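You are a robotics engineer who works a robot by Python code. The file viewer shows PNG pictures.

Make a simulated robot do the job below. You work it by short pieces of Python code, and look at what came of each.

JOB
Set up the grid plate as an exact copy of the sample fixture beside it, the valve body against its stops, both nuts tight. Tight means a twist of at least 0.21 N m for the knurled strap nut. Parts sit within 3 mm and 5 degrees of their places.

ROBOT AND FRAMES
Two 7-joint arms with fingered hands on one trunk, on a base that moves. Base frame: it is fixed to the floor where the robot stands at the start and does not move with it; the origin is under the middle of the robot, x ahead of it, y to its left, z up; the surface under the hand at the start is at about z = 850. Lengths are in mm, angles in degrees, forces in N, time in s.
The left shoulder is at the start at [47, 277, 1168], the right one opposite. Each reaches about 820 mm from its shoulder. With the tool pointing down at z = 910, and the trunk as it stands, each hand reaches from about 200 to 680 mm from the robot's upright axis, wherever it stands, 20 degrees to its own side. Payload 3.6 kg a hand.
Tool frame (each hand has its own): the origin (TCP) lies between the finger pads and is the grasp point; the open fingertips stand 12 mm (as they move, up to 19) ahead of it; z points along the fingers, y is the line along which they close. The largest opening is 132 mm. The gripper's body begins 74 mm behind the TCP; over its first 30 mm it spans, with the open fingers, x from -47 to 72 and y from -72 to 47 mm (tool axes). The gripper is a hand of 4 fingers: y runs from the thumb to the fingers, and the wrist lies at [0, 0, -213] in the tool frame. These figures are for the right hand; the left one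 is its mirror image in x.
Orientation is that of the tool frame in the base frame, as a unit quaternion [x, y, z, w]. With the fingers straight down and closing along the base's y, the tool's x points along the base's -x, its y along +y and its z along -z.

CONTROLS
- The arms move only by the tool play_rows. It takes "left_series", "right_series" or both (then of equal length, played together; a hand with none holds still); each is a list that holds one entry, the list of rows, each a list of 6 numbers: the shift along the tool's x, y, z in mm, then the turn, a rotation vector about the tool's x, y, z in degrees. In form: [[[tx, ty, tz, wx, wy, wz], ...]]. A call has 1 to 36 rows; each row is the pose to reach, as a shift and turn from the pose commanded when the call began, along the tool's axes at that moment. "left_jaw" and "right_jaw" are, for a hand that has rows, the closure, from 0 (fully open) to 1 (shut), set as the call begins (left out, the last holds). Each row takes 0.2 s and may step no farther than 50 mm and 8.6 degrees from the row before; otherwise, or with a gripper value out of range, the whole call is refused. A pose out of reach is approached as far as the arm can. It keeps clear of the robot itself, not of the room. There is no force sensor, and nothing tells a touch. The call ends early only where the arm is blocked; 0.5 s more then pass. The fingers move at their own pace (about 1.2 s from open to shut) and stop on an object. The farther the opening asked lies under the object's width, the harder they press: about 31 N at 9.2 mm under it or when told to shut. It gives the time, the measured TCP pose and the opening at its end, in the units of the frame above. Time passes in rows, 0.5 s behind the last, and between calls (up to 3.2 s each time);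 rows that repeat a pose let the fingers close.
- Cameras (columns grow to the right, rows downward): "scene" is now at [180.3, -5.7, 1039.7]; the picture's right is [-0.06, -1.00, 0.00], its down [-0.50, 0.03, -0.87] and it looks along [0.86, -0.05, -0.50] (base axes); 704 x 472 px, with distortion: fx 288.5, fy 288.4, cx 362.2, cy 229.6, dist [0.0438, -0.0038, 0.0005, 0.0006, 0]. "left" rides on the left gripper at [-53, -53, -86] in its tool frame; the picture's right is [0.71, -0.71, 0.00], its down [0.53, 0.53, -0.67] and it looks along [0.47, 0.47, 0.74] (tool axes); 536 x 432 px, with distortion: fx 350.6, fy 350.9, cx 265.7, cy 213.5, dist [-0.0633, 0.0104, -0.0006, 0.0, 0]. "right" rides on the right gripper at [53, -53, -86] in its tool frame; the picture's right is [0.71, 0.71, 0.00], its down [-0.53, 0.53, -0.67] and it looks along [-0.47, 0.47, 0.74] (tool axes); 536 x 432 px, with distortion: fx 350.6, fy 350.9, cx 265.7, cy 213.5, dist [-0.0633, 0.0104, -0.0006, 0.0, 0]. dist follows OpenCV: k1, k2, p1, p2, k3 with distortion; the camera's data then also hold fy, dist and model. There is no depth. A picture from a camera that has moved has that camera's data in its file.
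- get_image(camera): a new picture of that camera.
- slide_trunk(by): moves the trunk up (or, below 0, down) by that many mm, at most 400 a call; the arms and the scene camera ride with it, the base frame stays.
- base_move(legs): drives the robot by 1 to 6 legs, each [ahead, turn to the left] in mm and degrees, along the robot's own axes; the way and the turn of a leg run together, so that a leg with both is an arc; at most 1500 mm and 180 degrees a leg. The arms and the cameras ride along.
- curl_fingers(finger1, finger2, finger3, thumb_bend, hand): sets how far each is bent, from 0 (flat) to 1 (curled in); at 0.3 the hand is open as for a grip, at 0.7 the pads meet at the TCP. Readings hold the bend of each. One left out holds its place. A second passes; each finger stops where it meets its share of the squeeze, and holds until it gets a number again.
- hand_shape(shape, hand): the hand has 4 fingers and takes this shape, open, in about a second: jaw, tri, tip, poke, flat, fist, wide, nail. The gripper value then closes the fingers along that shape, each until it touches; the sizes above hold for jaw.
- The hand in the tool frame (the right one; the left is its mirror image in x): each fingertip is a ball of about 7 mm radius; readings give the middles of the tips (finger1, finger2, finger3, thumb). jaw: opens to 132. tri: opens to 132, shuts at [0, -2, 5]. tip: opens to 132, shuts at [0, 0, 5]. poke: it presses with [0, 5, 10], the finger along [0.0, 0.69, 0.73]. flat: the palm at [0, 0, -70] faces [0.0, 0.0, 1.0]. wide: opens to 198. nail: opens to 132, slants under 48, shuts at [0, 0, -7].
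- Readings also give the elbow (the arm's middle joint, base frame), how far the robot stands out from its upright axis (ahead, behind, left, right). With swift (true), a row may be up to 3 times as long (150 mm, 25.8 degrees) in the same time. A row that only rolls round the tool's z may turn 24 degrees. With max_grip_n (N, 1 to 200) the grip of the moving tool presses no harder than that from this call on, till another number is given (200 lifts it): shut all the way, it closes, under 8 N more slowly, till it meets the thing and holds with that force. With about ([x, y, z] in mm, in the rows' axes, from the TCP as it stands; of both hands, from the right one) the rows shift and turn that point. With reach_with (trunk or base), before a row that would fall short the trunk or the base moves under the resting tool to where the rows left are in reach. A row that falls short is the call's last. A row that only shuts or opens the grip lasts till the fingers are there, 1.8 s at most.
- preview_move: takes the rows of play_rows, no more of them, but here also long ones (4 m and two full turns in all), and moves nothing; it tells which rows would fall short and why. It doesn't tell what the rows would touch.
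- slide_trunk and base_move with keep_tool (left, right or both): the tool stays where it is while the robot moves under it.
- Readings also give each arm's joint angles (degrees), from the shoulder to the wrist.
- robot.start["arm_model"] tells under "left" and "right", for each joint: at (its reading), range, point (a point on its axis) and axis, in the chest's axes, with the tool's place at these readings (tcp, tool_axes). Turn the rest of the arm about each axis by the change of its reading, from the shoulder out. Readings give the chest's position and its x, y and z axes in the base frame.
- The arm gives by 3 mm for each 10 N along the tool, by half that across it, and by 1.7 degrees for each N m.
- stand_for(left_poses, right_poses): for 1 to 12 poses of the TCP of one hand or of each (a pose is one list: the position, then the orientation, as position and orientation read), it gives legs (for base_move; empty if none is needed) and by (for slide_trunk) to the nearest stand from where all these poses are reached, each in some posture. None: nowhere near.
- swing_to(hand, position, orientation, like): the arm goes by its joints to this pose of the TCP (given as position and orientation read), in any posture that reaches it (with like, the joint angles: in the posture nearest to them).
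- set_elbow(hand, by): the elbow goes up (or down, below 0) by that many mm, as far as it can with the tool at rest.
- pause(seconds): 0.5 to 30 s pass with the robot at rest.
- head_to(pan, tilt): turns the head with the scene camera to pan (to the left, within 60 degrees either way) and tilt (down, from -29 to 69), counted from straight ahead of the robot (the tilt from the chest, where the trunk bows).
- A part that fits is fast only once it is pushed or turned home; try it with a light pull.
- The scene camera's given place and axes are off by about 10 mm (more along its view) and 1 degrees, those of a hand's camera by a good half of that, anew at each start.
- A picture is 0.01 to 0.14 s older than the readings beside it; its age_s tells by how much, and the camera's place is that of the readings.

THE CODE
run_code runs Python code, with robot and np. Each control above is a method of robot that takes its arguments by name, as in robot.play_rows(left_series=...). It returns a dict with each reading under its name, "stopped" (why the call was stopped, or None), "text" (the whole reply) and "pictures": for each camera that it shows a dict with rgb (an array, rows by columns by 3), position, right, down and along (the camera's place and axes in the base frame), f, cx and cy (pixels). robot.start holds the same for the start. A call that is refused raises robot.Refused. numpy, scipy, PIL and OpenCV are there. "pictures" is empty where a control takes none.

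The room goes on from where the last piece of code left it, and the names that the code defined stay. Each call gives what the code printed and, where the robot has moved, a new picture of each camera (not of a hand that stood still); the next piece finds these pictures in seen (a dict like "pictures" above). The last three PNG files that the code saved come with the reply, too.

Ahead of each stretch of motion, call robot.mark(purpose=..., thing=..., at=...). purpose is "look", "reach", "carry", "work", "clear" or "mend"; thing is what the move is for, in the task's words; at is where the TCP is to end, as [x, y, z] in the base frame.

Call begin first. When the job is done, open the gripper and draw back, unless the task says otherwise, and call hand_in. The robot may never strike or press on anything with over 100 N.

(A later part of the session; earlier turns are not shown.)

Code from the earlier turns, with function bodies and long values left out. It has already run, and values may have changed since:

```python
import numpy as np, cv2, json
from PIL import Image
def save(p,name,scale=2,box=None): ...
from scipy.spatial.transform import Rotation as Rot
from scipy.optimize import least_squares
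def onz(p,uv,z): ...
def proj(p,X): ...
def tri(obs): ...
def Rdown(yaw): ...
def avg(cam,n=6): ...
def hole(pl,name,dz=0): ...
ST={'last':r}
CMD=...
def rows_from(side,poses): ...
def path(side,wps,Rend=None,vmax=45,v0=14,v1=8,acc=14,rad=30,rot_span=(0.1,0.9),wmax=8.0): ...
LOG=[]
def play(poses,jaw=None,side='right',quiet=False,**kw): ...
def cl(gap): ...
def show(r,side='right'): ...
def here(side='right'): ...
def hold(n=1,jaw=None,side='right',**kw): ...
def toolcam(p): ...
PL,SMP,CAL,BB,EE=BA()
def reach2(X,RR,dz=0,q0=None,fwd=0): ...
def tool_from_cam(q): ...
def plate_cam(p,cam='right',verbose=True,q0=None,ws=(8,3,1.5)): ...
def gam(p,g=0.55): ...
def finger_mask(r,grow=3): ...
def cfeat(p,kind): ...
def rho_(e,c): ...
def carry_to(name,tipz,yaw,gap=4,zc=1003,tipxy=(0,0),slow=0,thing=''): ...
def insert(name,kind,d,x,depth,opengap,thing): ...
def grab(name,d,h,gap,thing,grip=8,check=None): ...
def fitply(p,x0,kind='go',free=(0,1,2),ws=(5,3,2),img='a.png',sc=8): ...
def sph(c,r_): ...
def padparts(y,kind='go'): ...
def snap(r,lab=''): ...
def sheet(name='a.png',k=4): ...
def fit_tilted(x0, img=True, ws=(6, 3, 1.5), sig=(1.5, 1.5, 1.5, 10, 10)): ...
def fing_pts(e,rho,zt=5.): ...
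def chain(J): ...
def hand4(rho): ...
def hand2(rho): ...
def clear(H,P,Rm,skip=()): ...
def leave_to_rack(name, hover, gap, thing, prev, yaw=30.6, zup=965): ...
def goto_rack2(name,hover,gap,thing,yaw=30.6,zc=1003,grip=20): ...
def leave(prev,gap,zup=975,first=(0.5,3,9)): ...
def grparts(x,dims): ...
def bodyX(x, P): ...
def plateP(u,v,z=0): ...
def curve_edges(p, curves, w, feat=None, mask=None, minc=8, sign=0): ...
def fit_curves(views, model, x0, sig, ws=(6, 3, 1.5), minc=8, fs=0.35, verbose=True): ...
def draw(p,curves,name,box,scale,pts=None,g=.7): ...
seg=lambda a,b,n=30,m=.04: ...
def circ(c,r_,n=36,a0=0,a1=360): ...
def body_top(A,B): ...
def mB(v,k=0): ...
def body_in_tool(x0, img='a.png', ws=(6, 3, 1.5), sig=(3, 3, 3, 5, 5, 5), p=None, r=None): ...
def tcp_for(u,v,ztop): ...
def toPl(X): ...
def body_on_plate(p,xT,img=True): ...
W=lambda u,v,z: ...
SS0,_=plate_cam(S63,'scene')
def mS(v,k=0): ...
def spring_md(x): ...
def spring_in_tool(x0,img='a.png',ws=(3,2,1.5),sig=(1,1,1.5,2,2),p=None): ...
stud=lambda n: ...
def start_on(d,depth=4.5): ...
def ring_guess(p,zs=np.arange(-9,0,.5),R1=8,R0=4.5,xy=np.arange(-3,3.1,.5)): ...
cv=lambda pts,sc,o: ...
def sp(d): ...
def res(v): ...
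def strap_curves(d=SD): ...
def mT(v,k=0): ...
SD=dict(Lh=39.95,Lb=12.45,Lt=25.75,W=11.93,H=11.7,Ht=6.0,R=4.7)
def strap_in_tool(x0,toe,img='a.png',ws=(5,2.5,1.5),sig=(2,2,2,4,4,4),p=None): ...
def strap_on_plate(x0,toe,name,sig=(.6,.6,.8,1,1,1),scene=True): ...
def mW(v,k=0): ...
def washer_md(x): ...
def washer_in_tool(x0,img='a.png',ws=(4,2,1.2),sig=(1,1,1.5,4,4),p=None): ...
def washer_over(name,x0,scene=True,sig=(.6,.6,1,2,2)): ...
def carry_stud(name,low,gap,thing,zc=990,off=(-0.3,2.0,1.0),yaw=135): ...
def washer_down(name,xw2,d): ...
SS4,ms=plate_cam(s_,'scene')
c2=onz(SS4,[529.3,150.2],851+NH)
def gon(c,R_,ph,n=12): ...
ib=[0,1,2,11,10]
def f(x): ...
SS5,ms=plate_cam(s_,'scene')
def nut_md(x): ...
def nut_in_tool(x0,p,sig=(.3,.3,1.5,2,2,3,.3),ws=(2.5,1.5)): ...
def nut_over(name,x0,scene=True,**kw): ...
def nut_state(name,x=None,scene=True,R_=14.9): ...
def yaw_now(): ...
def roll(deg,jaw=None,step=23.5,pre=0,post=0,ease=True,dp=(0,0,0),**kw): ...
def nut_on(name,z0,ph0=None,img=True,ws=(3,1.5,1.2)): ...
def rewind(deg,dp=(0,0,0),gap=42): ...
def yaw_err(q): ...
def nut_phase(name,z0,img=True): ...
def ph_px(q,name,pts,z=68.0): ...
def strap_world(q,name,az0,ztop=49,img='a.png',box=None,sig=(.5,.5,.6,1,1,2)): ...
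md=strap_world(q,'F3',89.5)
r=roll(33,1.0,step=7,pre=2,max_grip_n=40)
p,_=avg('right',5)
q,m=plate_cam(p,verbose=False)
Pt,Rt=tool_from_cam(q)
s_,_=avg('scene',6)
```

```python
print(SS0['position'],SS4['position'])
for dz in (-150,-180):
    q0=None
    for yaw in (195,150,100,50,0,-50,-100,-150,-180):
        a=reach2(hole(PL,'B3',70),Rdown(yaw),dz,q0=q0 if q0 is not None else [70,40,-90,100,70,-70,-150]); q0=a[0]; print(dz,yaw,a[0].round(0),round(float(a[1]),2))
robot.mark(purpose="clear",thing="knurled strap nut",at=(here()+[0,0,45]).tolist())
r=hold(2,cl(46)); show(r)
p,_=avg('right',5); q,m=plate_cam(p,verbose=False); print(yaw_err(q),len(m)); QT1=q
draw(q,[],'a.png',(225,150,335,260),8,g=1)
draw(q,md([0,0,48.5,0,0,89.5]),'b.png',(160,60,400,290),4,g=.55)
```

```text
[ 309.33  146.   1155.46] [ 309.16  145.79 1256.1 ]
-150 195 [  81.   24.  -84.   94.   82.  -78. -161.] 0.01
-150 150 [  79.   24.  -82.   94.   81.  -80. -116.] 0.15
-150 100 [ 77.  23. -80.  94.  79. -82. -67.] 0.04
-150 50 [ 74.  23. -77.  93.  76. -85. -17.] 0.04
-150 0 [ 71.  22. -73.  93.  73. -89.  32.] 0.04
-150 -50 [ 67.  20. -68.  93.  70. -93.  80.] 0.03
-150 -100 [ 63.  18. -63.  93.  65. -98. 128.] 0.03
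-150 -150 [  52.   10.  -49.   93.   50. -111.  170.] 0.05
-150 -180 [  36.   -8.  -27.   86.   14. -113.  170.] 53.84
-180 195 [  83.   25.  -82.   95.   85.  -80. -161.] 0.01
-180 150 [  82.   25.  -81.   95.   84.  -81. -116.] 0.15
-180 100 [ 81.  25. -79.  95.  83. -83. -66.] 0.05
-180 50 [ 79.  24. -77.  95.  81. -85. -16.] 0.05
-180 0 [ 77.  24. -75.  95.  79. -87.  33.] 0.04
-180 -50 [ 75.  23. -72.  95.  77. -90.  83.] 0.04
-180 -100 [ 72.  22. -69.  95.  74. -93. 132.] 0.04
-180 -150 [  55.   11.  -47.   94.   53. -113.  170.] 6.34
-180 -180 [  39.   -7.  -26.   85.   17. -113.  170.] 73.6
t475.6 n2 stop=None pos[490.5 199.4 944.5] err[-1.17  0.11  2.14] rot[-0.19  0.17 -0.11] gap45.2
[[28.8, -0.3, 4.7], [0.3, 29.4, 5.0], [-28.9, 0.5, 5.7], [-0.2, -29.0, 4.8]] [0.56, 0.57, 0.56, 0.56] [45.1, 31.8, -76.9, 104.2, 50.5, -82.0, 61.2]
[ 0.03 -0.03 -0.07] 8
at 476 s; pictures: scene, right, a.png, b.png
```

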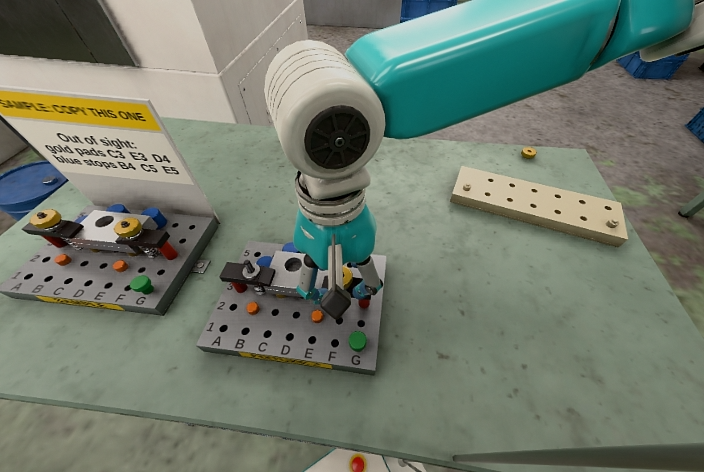

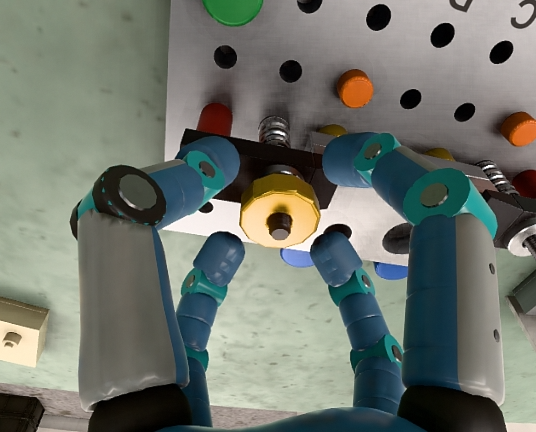

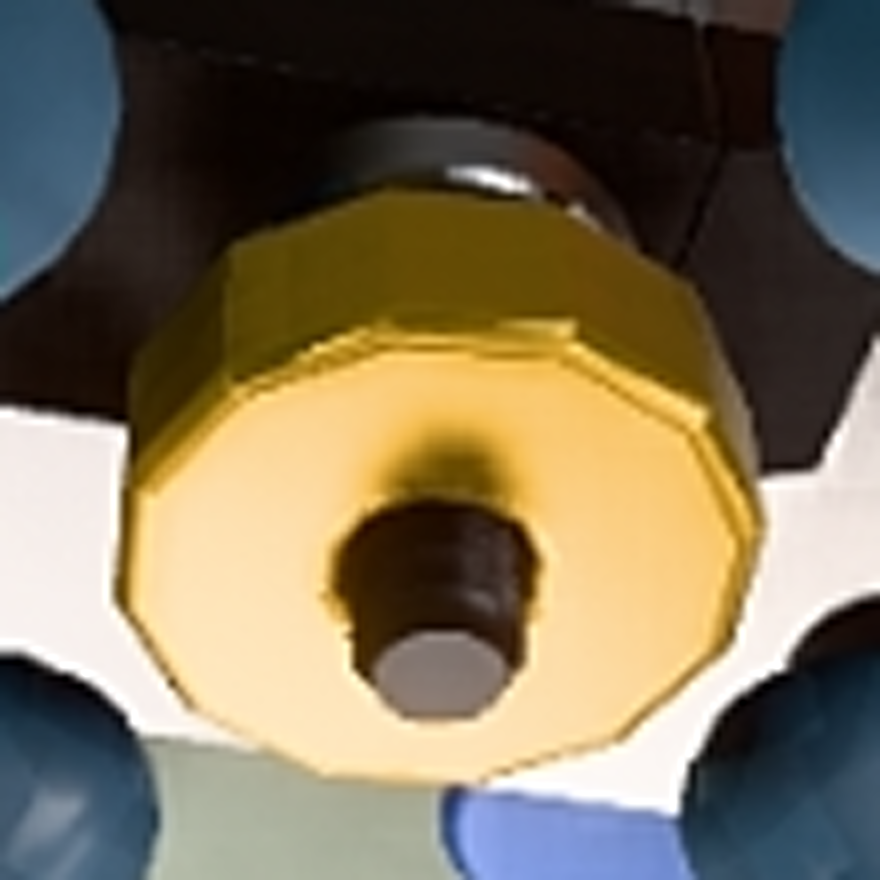

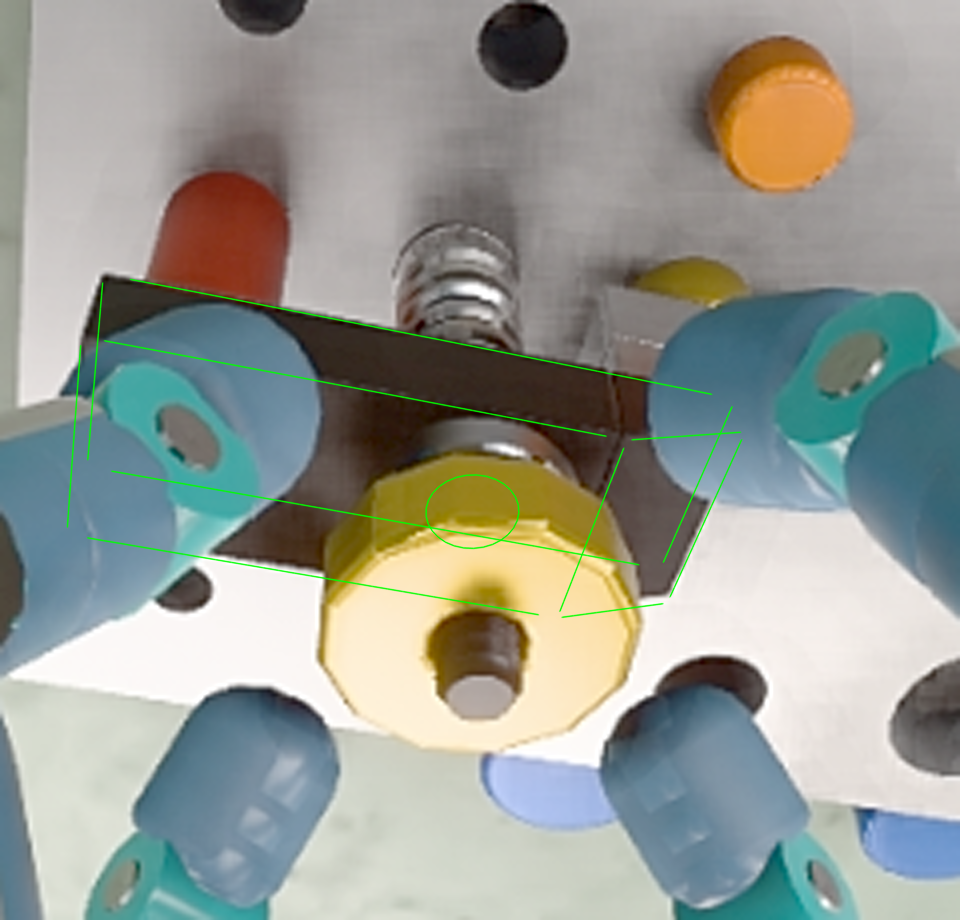

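```python
print(ph_px(q,'F3',[(378,320),(578,320),(710,415),(228,380),(765,525),(117,595),(190,708),(622,742),(735,632)]))
cs=gon(hole(PL,'F3',67.9),14.85,25); draw(q,[np.vstack([cs,cs[:1]])],'a.png',(225,150,335,260),8,g=1)
print(ST['last']['text'])
```

```text
[(np.float64(24.0), np.float64(14.7)), (np.float64(21.8), np.float64(15.5)), (np.float64(21.4), np.float64(14.8)), (np.float64(22.4), np.float64(14.4)), (np.float64(23.7), np.float64(15.0)), (np.float64(19.3), np.float64(14.6)), (np.float64(21.4), np.float64(14.6)), (np.float64(22.3), np.float64(14.7)), (np.float64(27.3), np.float64(14.6))]
time: 475.6
left_position: [370.5, 554.0, 1389.8]
left_orientation: [-0.327, 0.945, -0.003, 0.001]
left_finger_gap: 132.0
left_shape: jaw
left_bend: [0.3, 0.3, 0.3, 0.3]
left_fingertips: [[-73.3, -0.3, 4.9], [0.2, 72.6, 4.7], [72.2, -0.4, 4.8], [0.2, -73.4, 4.8]]
left_joint angles: [86.7, 56.1, -47.9, 94.3, -78.6, 115.3, -29.2]
left_elbow: [119.0, 626.4, 1475.7]
right_position: [490.5, 199.4, 944.5]
right_orientation: [0.278, 0.961, -0.002, -0.001]
right_finger_gap: 45.2
right_shape: jaw
right_bend: [0.56, 0.57, 0.56, 0.56]
right_fingertips: [[28.8, -0.3, 4.7], [0.3, 29.4, 5.0], [-28.9, 0.5, 5.7], [-0.2, -29.0, 4.8]]
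right_joint angles: [45.1, 31.8, -76.9, 104.2, 50.5, -82.0, 61.2]
right_elbow: [608.2, -59.9, 1218.4]
right joints allow a turn about the tool's z of: [170.0, -280.0]
trunk travel left (down, up): [-676.0, 0.0]
robot x, y, heading: [160.7, 90.2, 37.8]
stands out: [531.0, 261.0, 521.0, 448.0]
chest position: [163.3, 92.7, 1398.9]
chest axes: [[0.7876, 0.6162, -0.0002], [-0.6162, 0.7876, 0.0], [0.0001, 0.0001, 1.0]]
head pan, tilt: [-30.0, 50.0]
at 476 s; pictures: a.png
```

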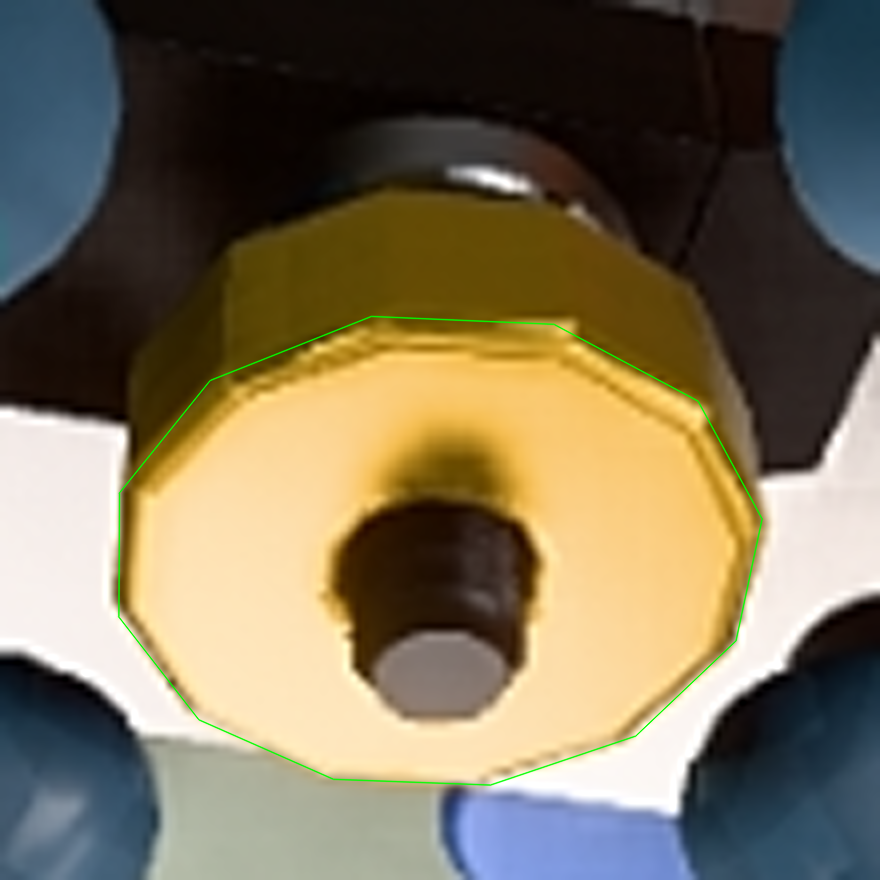

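```python
pl,_=avg('left',2); save(pl,'a.png') if False else Image.fromarray(cv2.resize(gam(pl,.8)['rgb'],None,fx=2,fy=2)).save('a.png')
s_,_=avg('scene',3); qs,ms=plate_cam(s_,'scene')
print([onz(qs,u,851) for u in [(20,398),(200,423),(440,456)]])
draw(qs,[],'b.png',(260,400,480,472),5,g=.8)
print(pl['position'],pl['along'])
print([ (round(l[0]),l[1].round(0)) for l in LOG[:6]])
```

```text
13 holes med 0.07 cam corr [ 0.73  0.37 -0.27  0.01 -0.07 -0.03] bias -0.03
[array([326.04, 557.93, 851.  ]), array([328.63, 337.29, 851.  ]), array([339.04,  64.14, 851.  ])]
[ 444.   545.8 1475.5] [-0.66  0.08 -0.75]
[(15, array([739., -73., 950.])), (16, array([740., -68., 881.])), (17, array([740., -72., 882.])), (18, array([740., -72., 882.])), (20, array([740., -72., 927.])), (24, array([461., 230., 912.]))]
at 476 s; pictures: a.png, b.png
```

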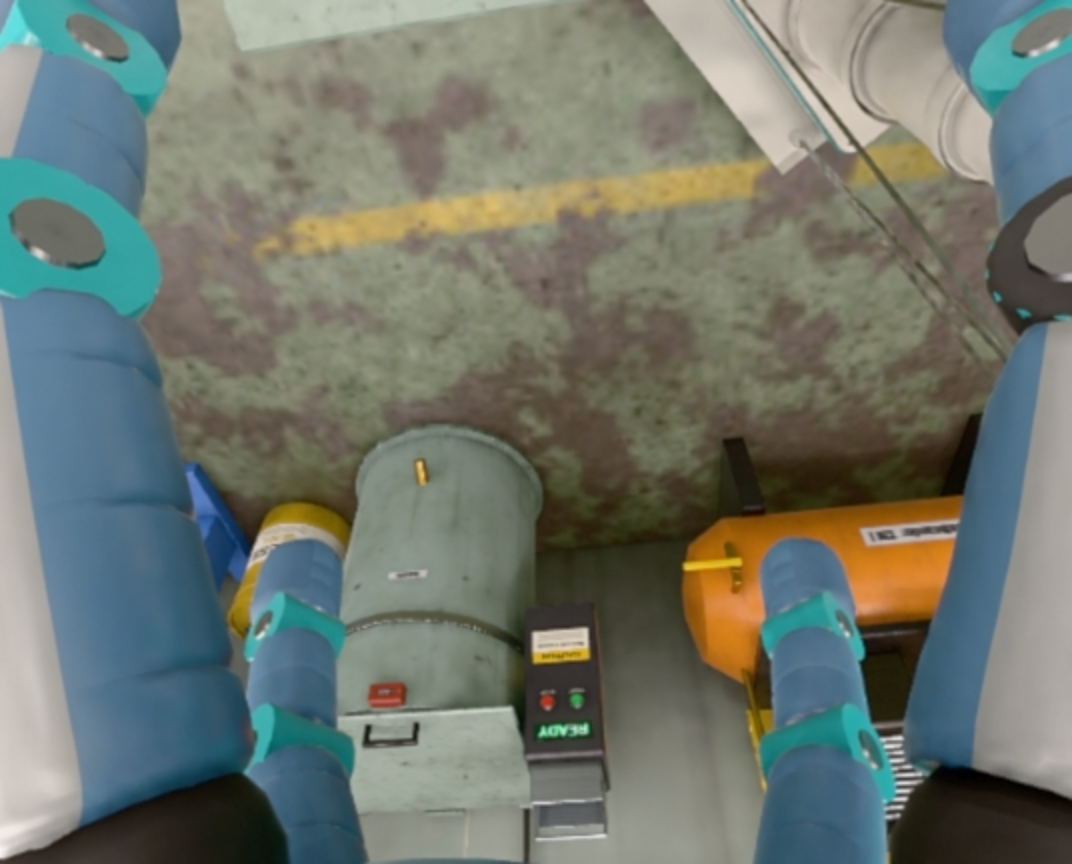

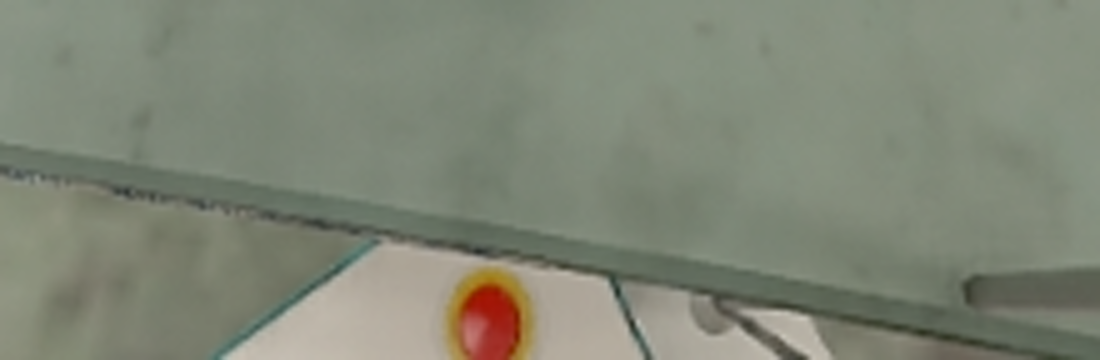

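```python
DZ=130
p=here(); Rf=Rdown(60); tgt=c2+[0,0,42+DZ]; u=(tgt-p)[:2]; u/=np.linalg.norm(u)
ps=path('right',[[p[0],p[1],1000],np.r_[p[:2]+u*150,1035],tgt],Rf,rad=[22,60],rot_span=(.12,.85),v0=10,v1=8,acc=14,vmax=46)
pv=robot.preview_move(right_series=[rows_from('right',ps)]); print(pv['text'][:400]); print(len(ps))
if 'every row' in pv['text']:
    robot.mark(purpose="reach",thing="knurled strap nut",at=(tgt-[0,0,DZ]).tolist()); r=play(ps,cl(50)); show(r)
    if not r['stopped']:
        z0=r['chest position'][2]; r=robot.slide_trunk(by=-DZ); ST['last']=r; print(r['stopped'],r['right_position'],r['chest position'],z0)
        CMD['right'][0][2]-=DZ
```

```text
every row is in reach
right fingertips at the last pose, as now bent (base frame): [[899.0, -166.0, 1034.0], [888.0, -127.0, 1034.0], [928.0, -116.0, 1034.0], [938.0, -156.0, 1034.0]]
18
t479.7 n18 stop=None pos[ 911.6 -140.3 1038.7] err[-3.67  0.43  0.2 ] rot[ 0.16 -0.04 -0.16] gap49.9
[[30.9, 0.4, 5.9], [0.0, 31.5, 5.5], [-32.0, 0.3, 4.9], [-0.2, -31.6, 4.8]] [0.55, 0.55, 0.55, 0.55] [47.4, 71.2, -66.5, 48.7, 98.2, -68.7, -127.4]
None [914.5, -140.5, 910.2] [162.2, 92.8, 1268.3] 1400.3
at 482 s; pictures: scene, right, left
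```

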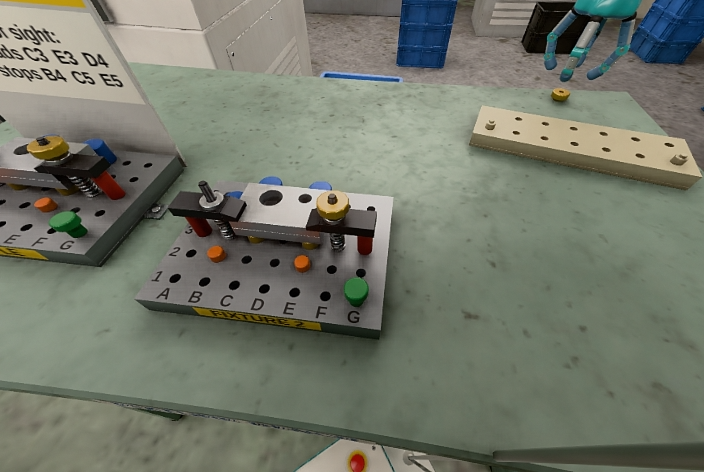

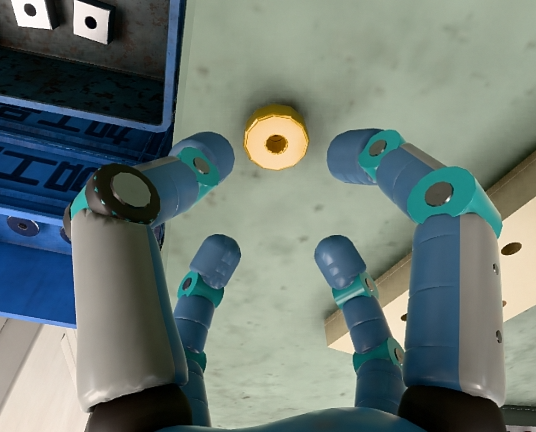

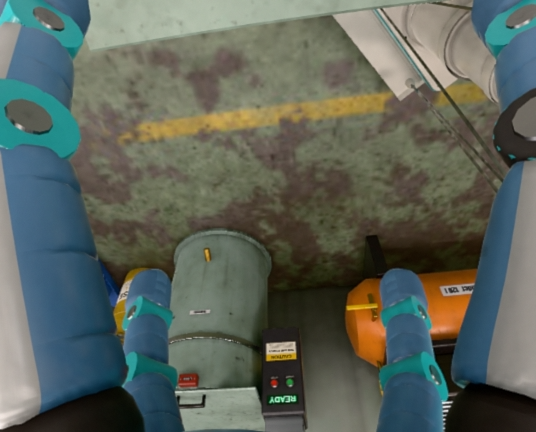

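```python
p,_=avg('right',4); tc=toolcam(p)
draw(tc,[], 'a.png',(227,88,327,188),9,g=1.0)
s_,_=avg('scene',6); SS6,ms=plate_cam(s_,'scene'); draw(SS6,[],'b.png',(150,160,410,300),5,g=.75)
```

```text
12 holes med 0.06 cam corr [ 0.12  0.03 -0.42 -0.04  0.01 -0.02] bias -0.01
at 482 s; pictures: a.png, b.png
```

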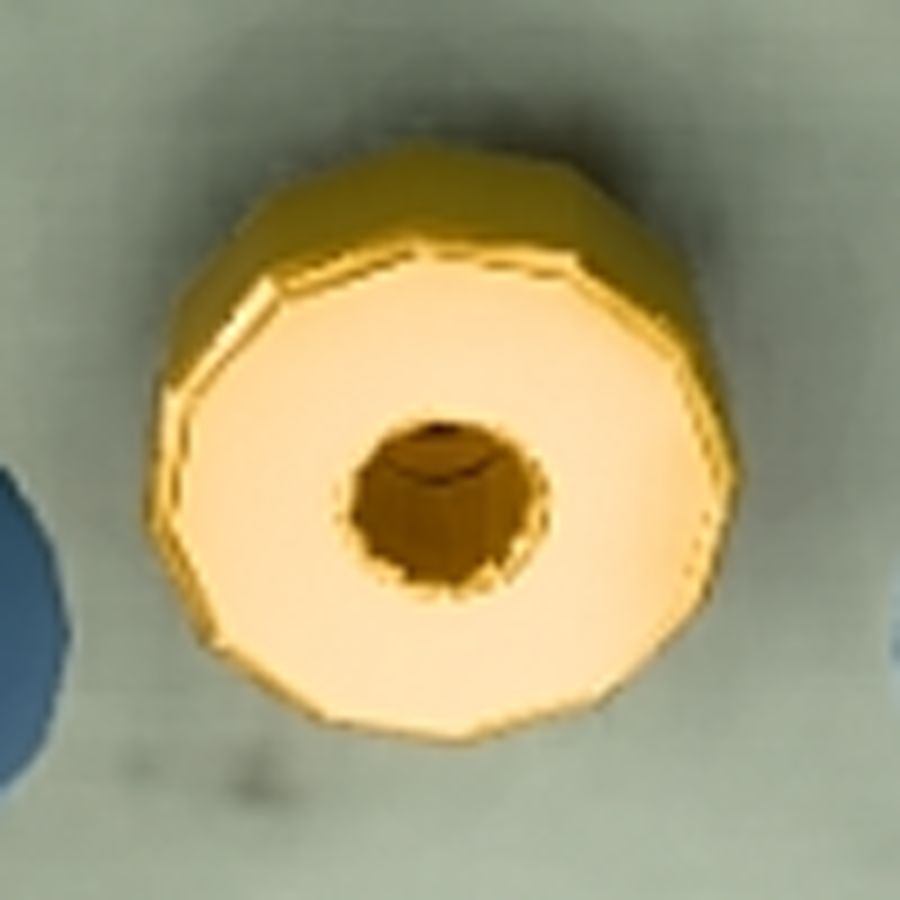

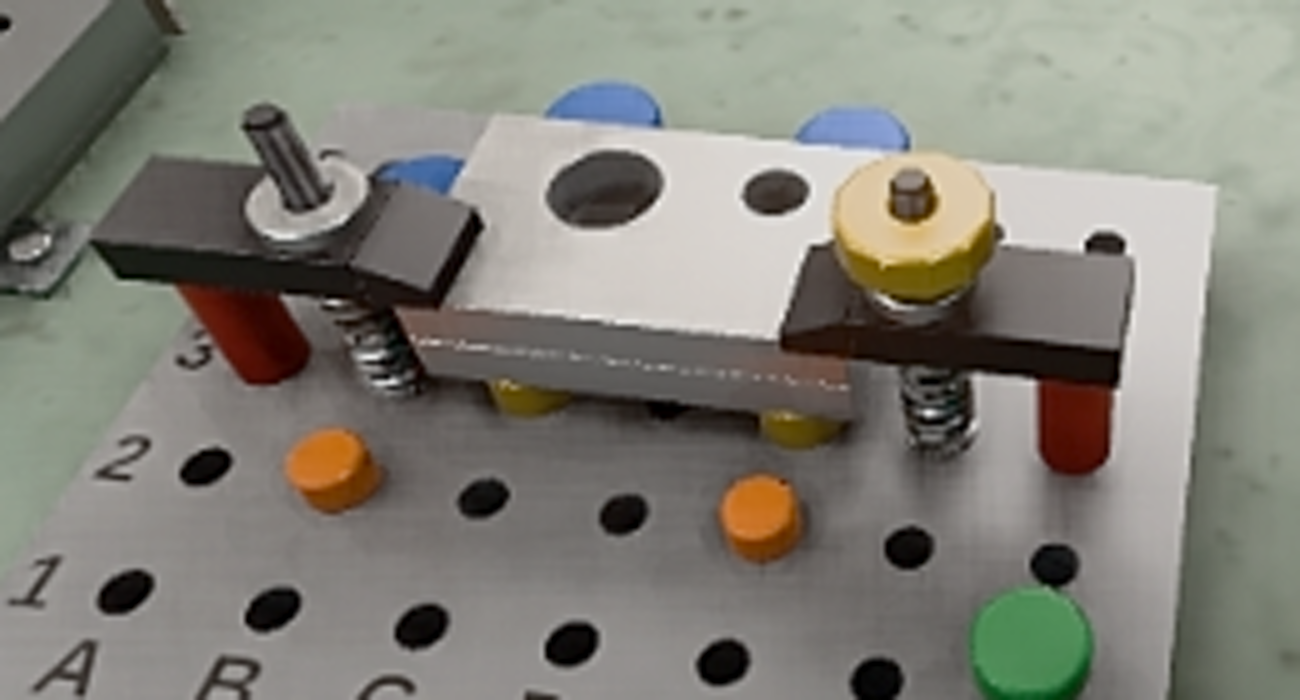

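```python
def fit_corners(tc,top,bot,box0,sc,R_,x0):
    U=(np.array(top)+.5)/sc-.5+box0; Ub=(np.array(bot)+.5)/sc-.5+box0
    g_=lambda x:np.r_[(proj(tc,gon([x[0],x[1],x[2]+.8],R_,x[3]))-U).ravel(),(proj(tc,gon([x[0],x[1],x[2]+x[4]],R_,x[3]))[ib]-Ub).ravel()]
    s=least_squares(g_,x0); print(R_,s.x,np.abs(s.fun).mean()); return s.x
top=[(416,236),(576,255),(690,350),(742,475),(708,603),(602,706),(462,744),(318,722),(204,647),(147,523),(164,391),(268,279)]
bot=[(420,142),(566,168),(672,262),(274,190),(177,296)]
for R_ in (14.5,14.7,14.6): x=fit_corners(tc,top,bot,[227,88],9,R_,[0,0,40,-50,9])
print(ST['last']['right_position'],here())
print(onz(SS6,[560.5,92.5],866.5))
```

```text
14.5 [  3.6   -4.2   42.71 -50.61  10.15] 0.29129371683781774
14.7 [  2.86  -3.37  44.58 -50.61  10.28] 0.2912937121896591
14.6 [  3.23  -3.79  43.65 -50.61  10.22] 0.29129371367226625
[914.5, -140.5, 910.2] [ 915.27 -140.73  908.5 ]
[ 908.13 -137.9   866.5 ]
at 482 s; pictures: none, as the robot has not moved
```

```python
Rm=CMD['right'][1]; p=here()
tgt=p+Rm@np.array([3.2,-3.8,42.0]); Rf=Rdown(65.6)
ps=path('right',[tgt+[0,0,14],tgt],Rf,rad=8,rot_span=(0,.7),v0=8,v1=4,acc=6)
robot.mark(purpose="reach",thing="knurled strap nut",at=tgt.tolist()); r=play(ps,cl(44)); show(r)
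p,_=avg('right',4); tc2=toolcam(p)
draw(tc2,[], 'a.png',(225,150,335,260),8,g=1.0)
```

```text
t483.2 n4 stop=None pos[ 913.7 -145.4  866. ] err[-3.26 -0.   -0.5 ] rot[ 0.03  0.16 -0.1 ] gap43.3
[[28.9, -0.1, 5.1], [-0.1, 29.3, 5.1], [-29.1, 0.7, 4.7], [-0.2, -28.4, 4.6]] [0.57, 0.57, 0.57, 0.57] [37.7, 59.1, -34.8, 37.4, 73.8, -75.4, -139.6]
at 483 s; pictures: scene, right, a.png
```

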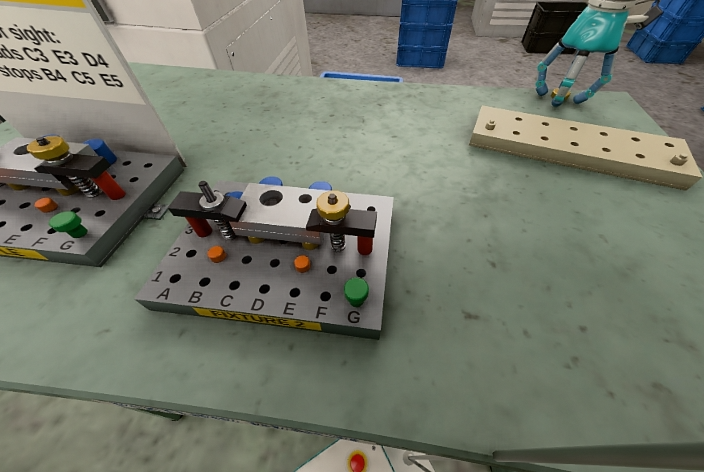

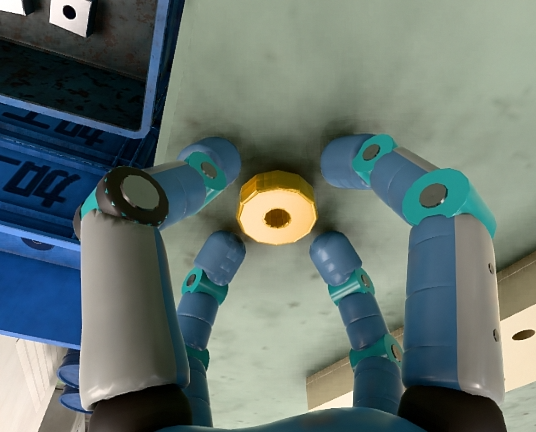

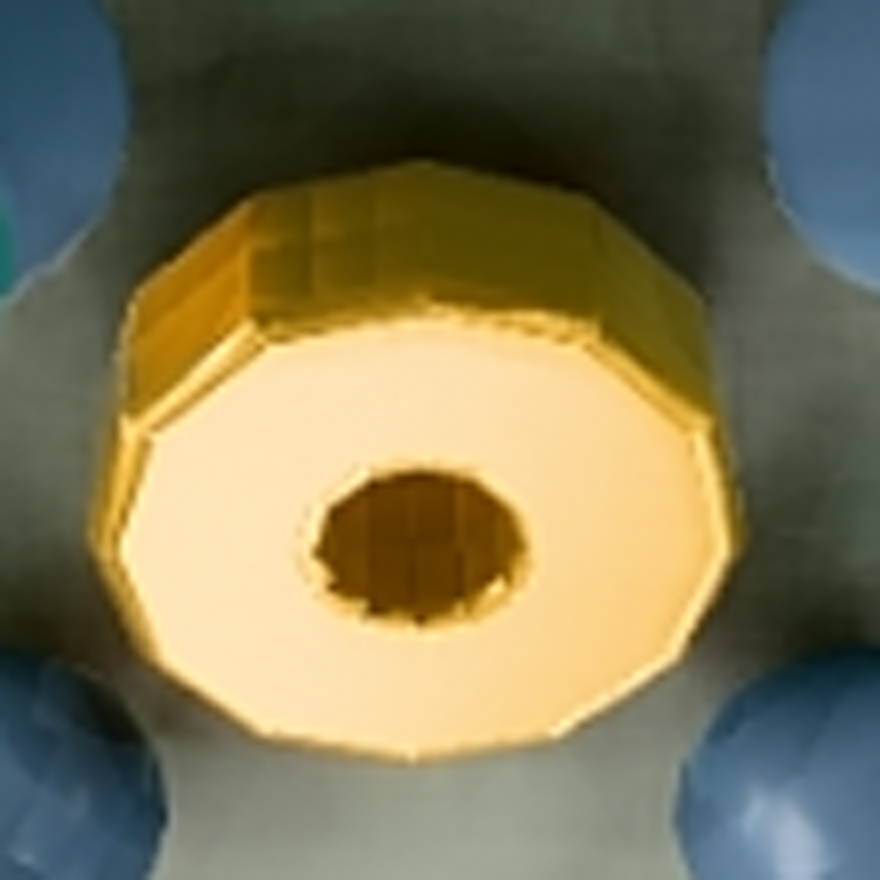

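```python
top=[(425,296),(596,320),(712,415),(746,535),(686,660),(562,740),(413,763),(260,742),(152,664),(88,540),(124,418),(248,320)]
bot=[(423,160),(592,198),(704,298),(252,198),(134,296)]
for R_ in (14.5,14.7,14.9): x=fit_corners(tc2,top,bot,[225,150],8,R_,[0,0,1,-45,9])
```

```text
14.5 [  0.76  -1.89  -1.57 -45.52   9.32] 0.38578012014867075
14.7 [ -0.02  -1.03  -0.31 -45.52   9.44] 0.3857802485947442
14.9 [ -0.8   -0.16   0.95 -45.52   9.56] 0.3857803526549508
at 483 s; pictures: none, as the robot has not moved
```

```python
Rm=CMD['right'][1]; p=here()+Rm@np.array([0,-0.9,-0.7])
r=play([(p,Rm)]*3,cl(18),max_grip_n=20); show(r)
p,_=avg('right',4); tc2=toolcam(p)
draw(tc2,nut_md([0,0,-.7,0,0,-45,14.9]), 'a.png',(225,150,335,260),8,g=1.0)
```

```text
t484.3 n3 stop=None pos[ 916.1 -146.4  866.8] err[-1.68 -0.63 -0.4 ] rot[ 0.03  0.16 -0.19] gap26.3
[[19.0, 0.0, 3.4], [0.0, 18.4, 4.4], [-18.4, -0.4, 4.6], [-0.5, -16.7, 4.2]] [0.64, 0.63, 0.64, 0.62] [38.2, 58.9, -34.9, 36.4, 73.7, -75.5, -140.2]
at 484 s; pictures: scene, right, a.png
```

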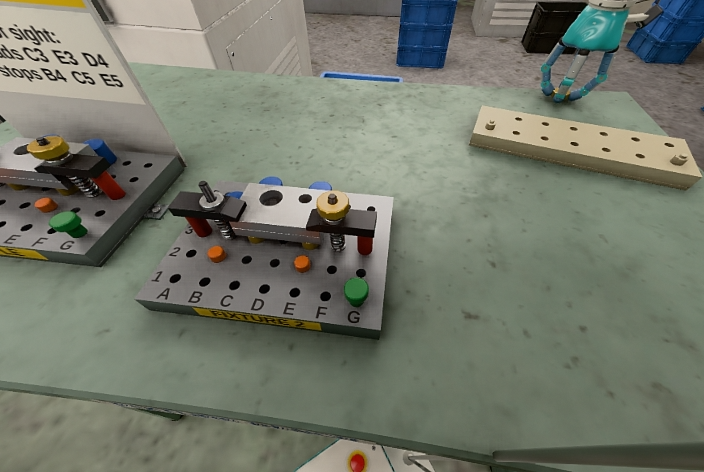

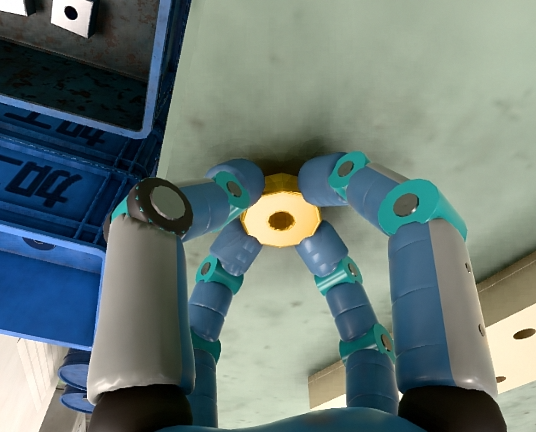

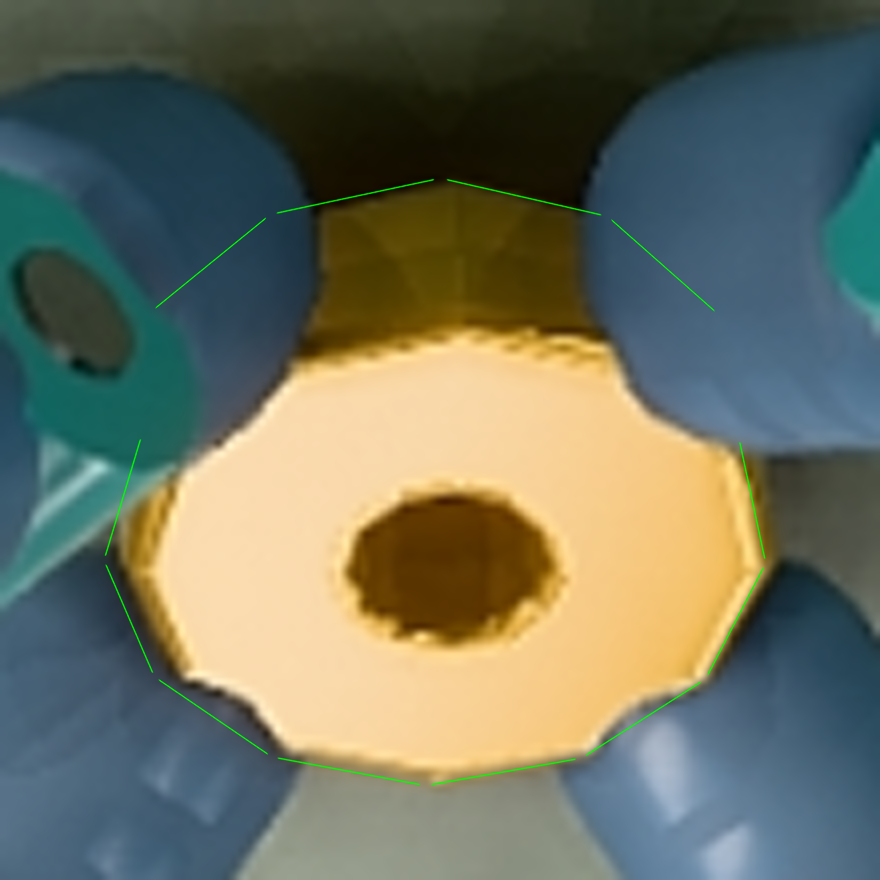

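```python
A=onz(SS5,[218,220],875.2); print('sign foot',A,'dist to B3',np.linalg.norm(A[:2]-hole(PL,'B3')[:2]))
print('sample corner',onz(SS5,[163,303],875.2), 'sample F nut',onz(SS5,[127.5,224],943.5))
print('sign top', tri([(SS5,[150,100]),(SS6,[120,8])]))
if np.linalg.norm(A[:2]-hole(PL,'B3')[:2])>125:
    r=carry_stud('B3',[0.4,0.4,15],4,'knurled strap nut',zc=990,off=(-1.0,3.0,0.8),yaw=195); show(r)
    q,Pt,Rt=nut_state('B3',[0.4,0.4,-.7,0,0,-45,14.9])
```

```text
sign foot [606.89 445.28 875.2 ] dist to B3 171.94787425736624
sample corner [449.9  447.27 875.2 ] sample F nut [527.79 510.07 943.5 ]
sign top (array([ 758.08,  572.37, 1002.29]), [14.2, 14.2])
t490.5 n29 stop=None pos[488.2 317.4 968. ] err[-0.81 -0.45  0.64] rot[-0.27  0.31 -0.21] gap18.2
[[15.5, -0.2, 5.3], [-0.8, 14.5, 4.6], [-16.4, 0.5, 5.5], [-0.5, -15.5, 4.6]] [0.65, 0.65, 0.65, 0.65] [82.1, 24.7, -85.3, 94.8, 83.5, -77.2, -161.0]
7 tool over hole [ 0.03 -1.47 93.15] tool-cmd [-0.48  1.25  0.95]
at 491 s; pictures: scene, right, a.png, b.png
```

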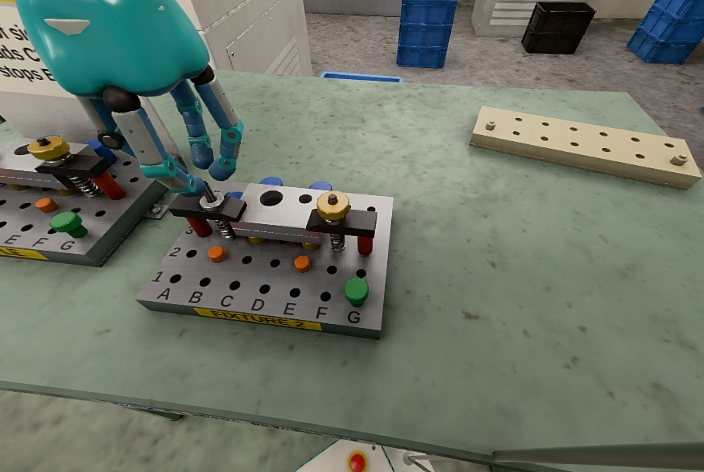

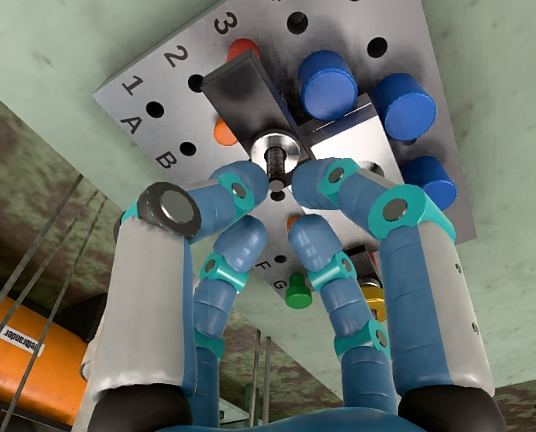

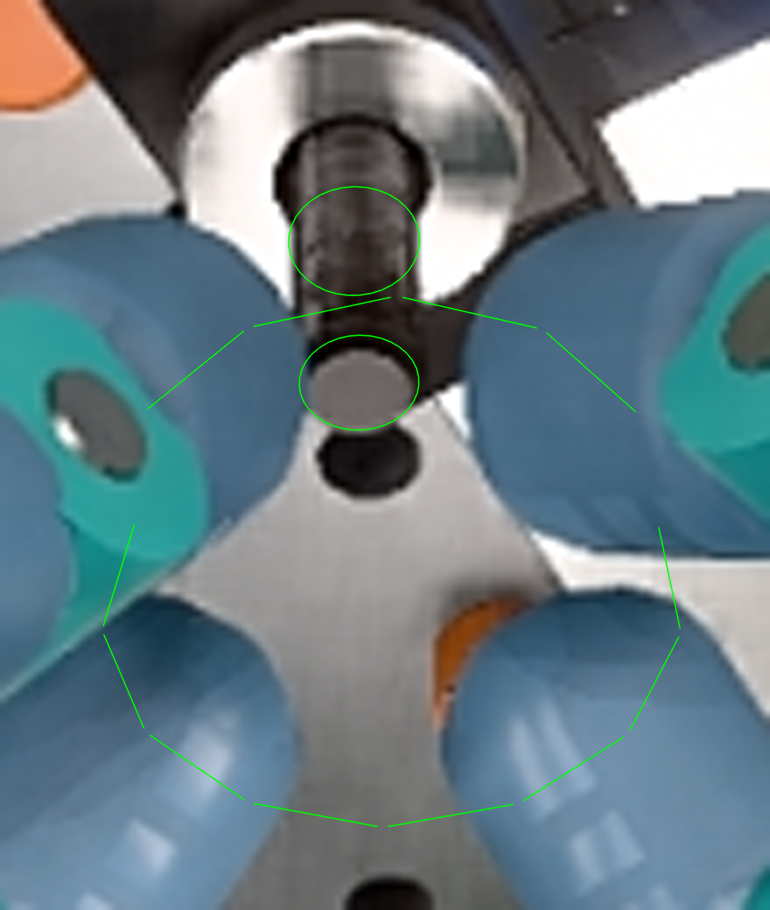

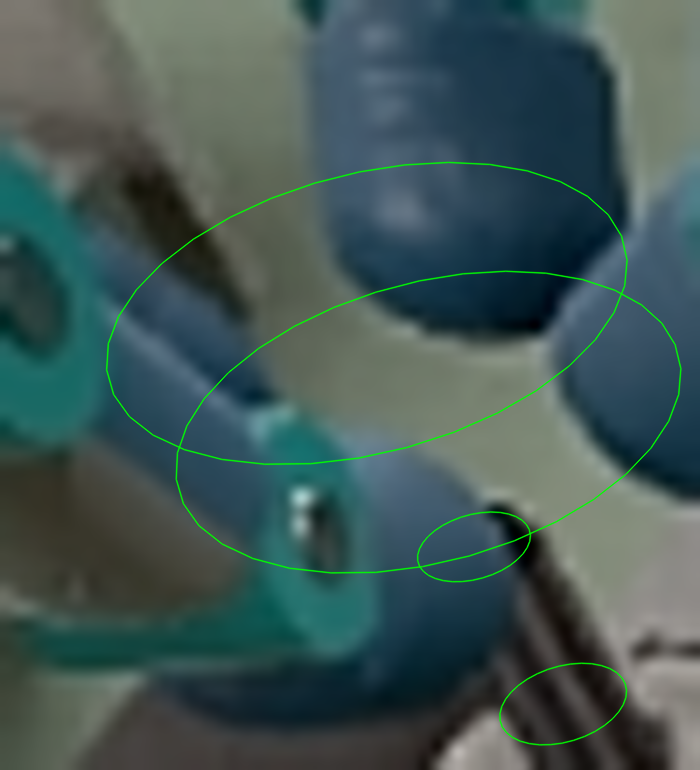

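```python
s_,_=avg('scene',8); SS7,ms=plate_cam(s_,'scene')
Image.fromarray(cv2.resize(gam(s_,.8)['rgb'],None,fx=2.2,fy=2.2,interpolation=cv2.INTER_CUBIC)).save('a.png')
dif=np.abs(SS7['rgb'].astype(int)-SS6['rgb'].astype(int)).max(2)
Image.fromarray(cv2.resize(np.clip(dif*4,0,255).astype(np.uint8),None,fx=2,fy=2)).save('b.png')
draw(SS7,[],'c.png',(440,60,704,210),5,g=.9)
```

```text
12 holes med 0.06 cam corr [ 0.2  -0.49 -0.48 -0.14  0.01 -0.02] bias -0.01
at 491 s; pictures: a.png, b.png, c.png
```

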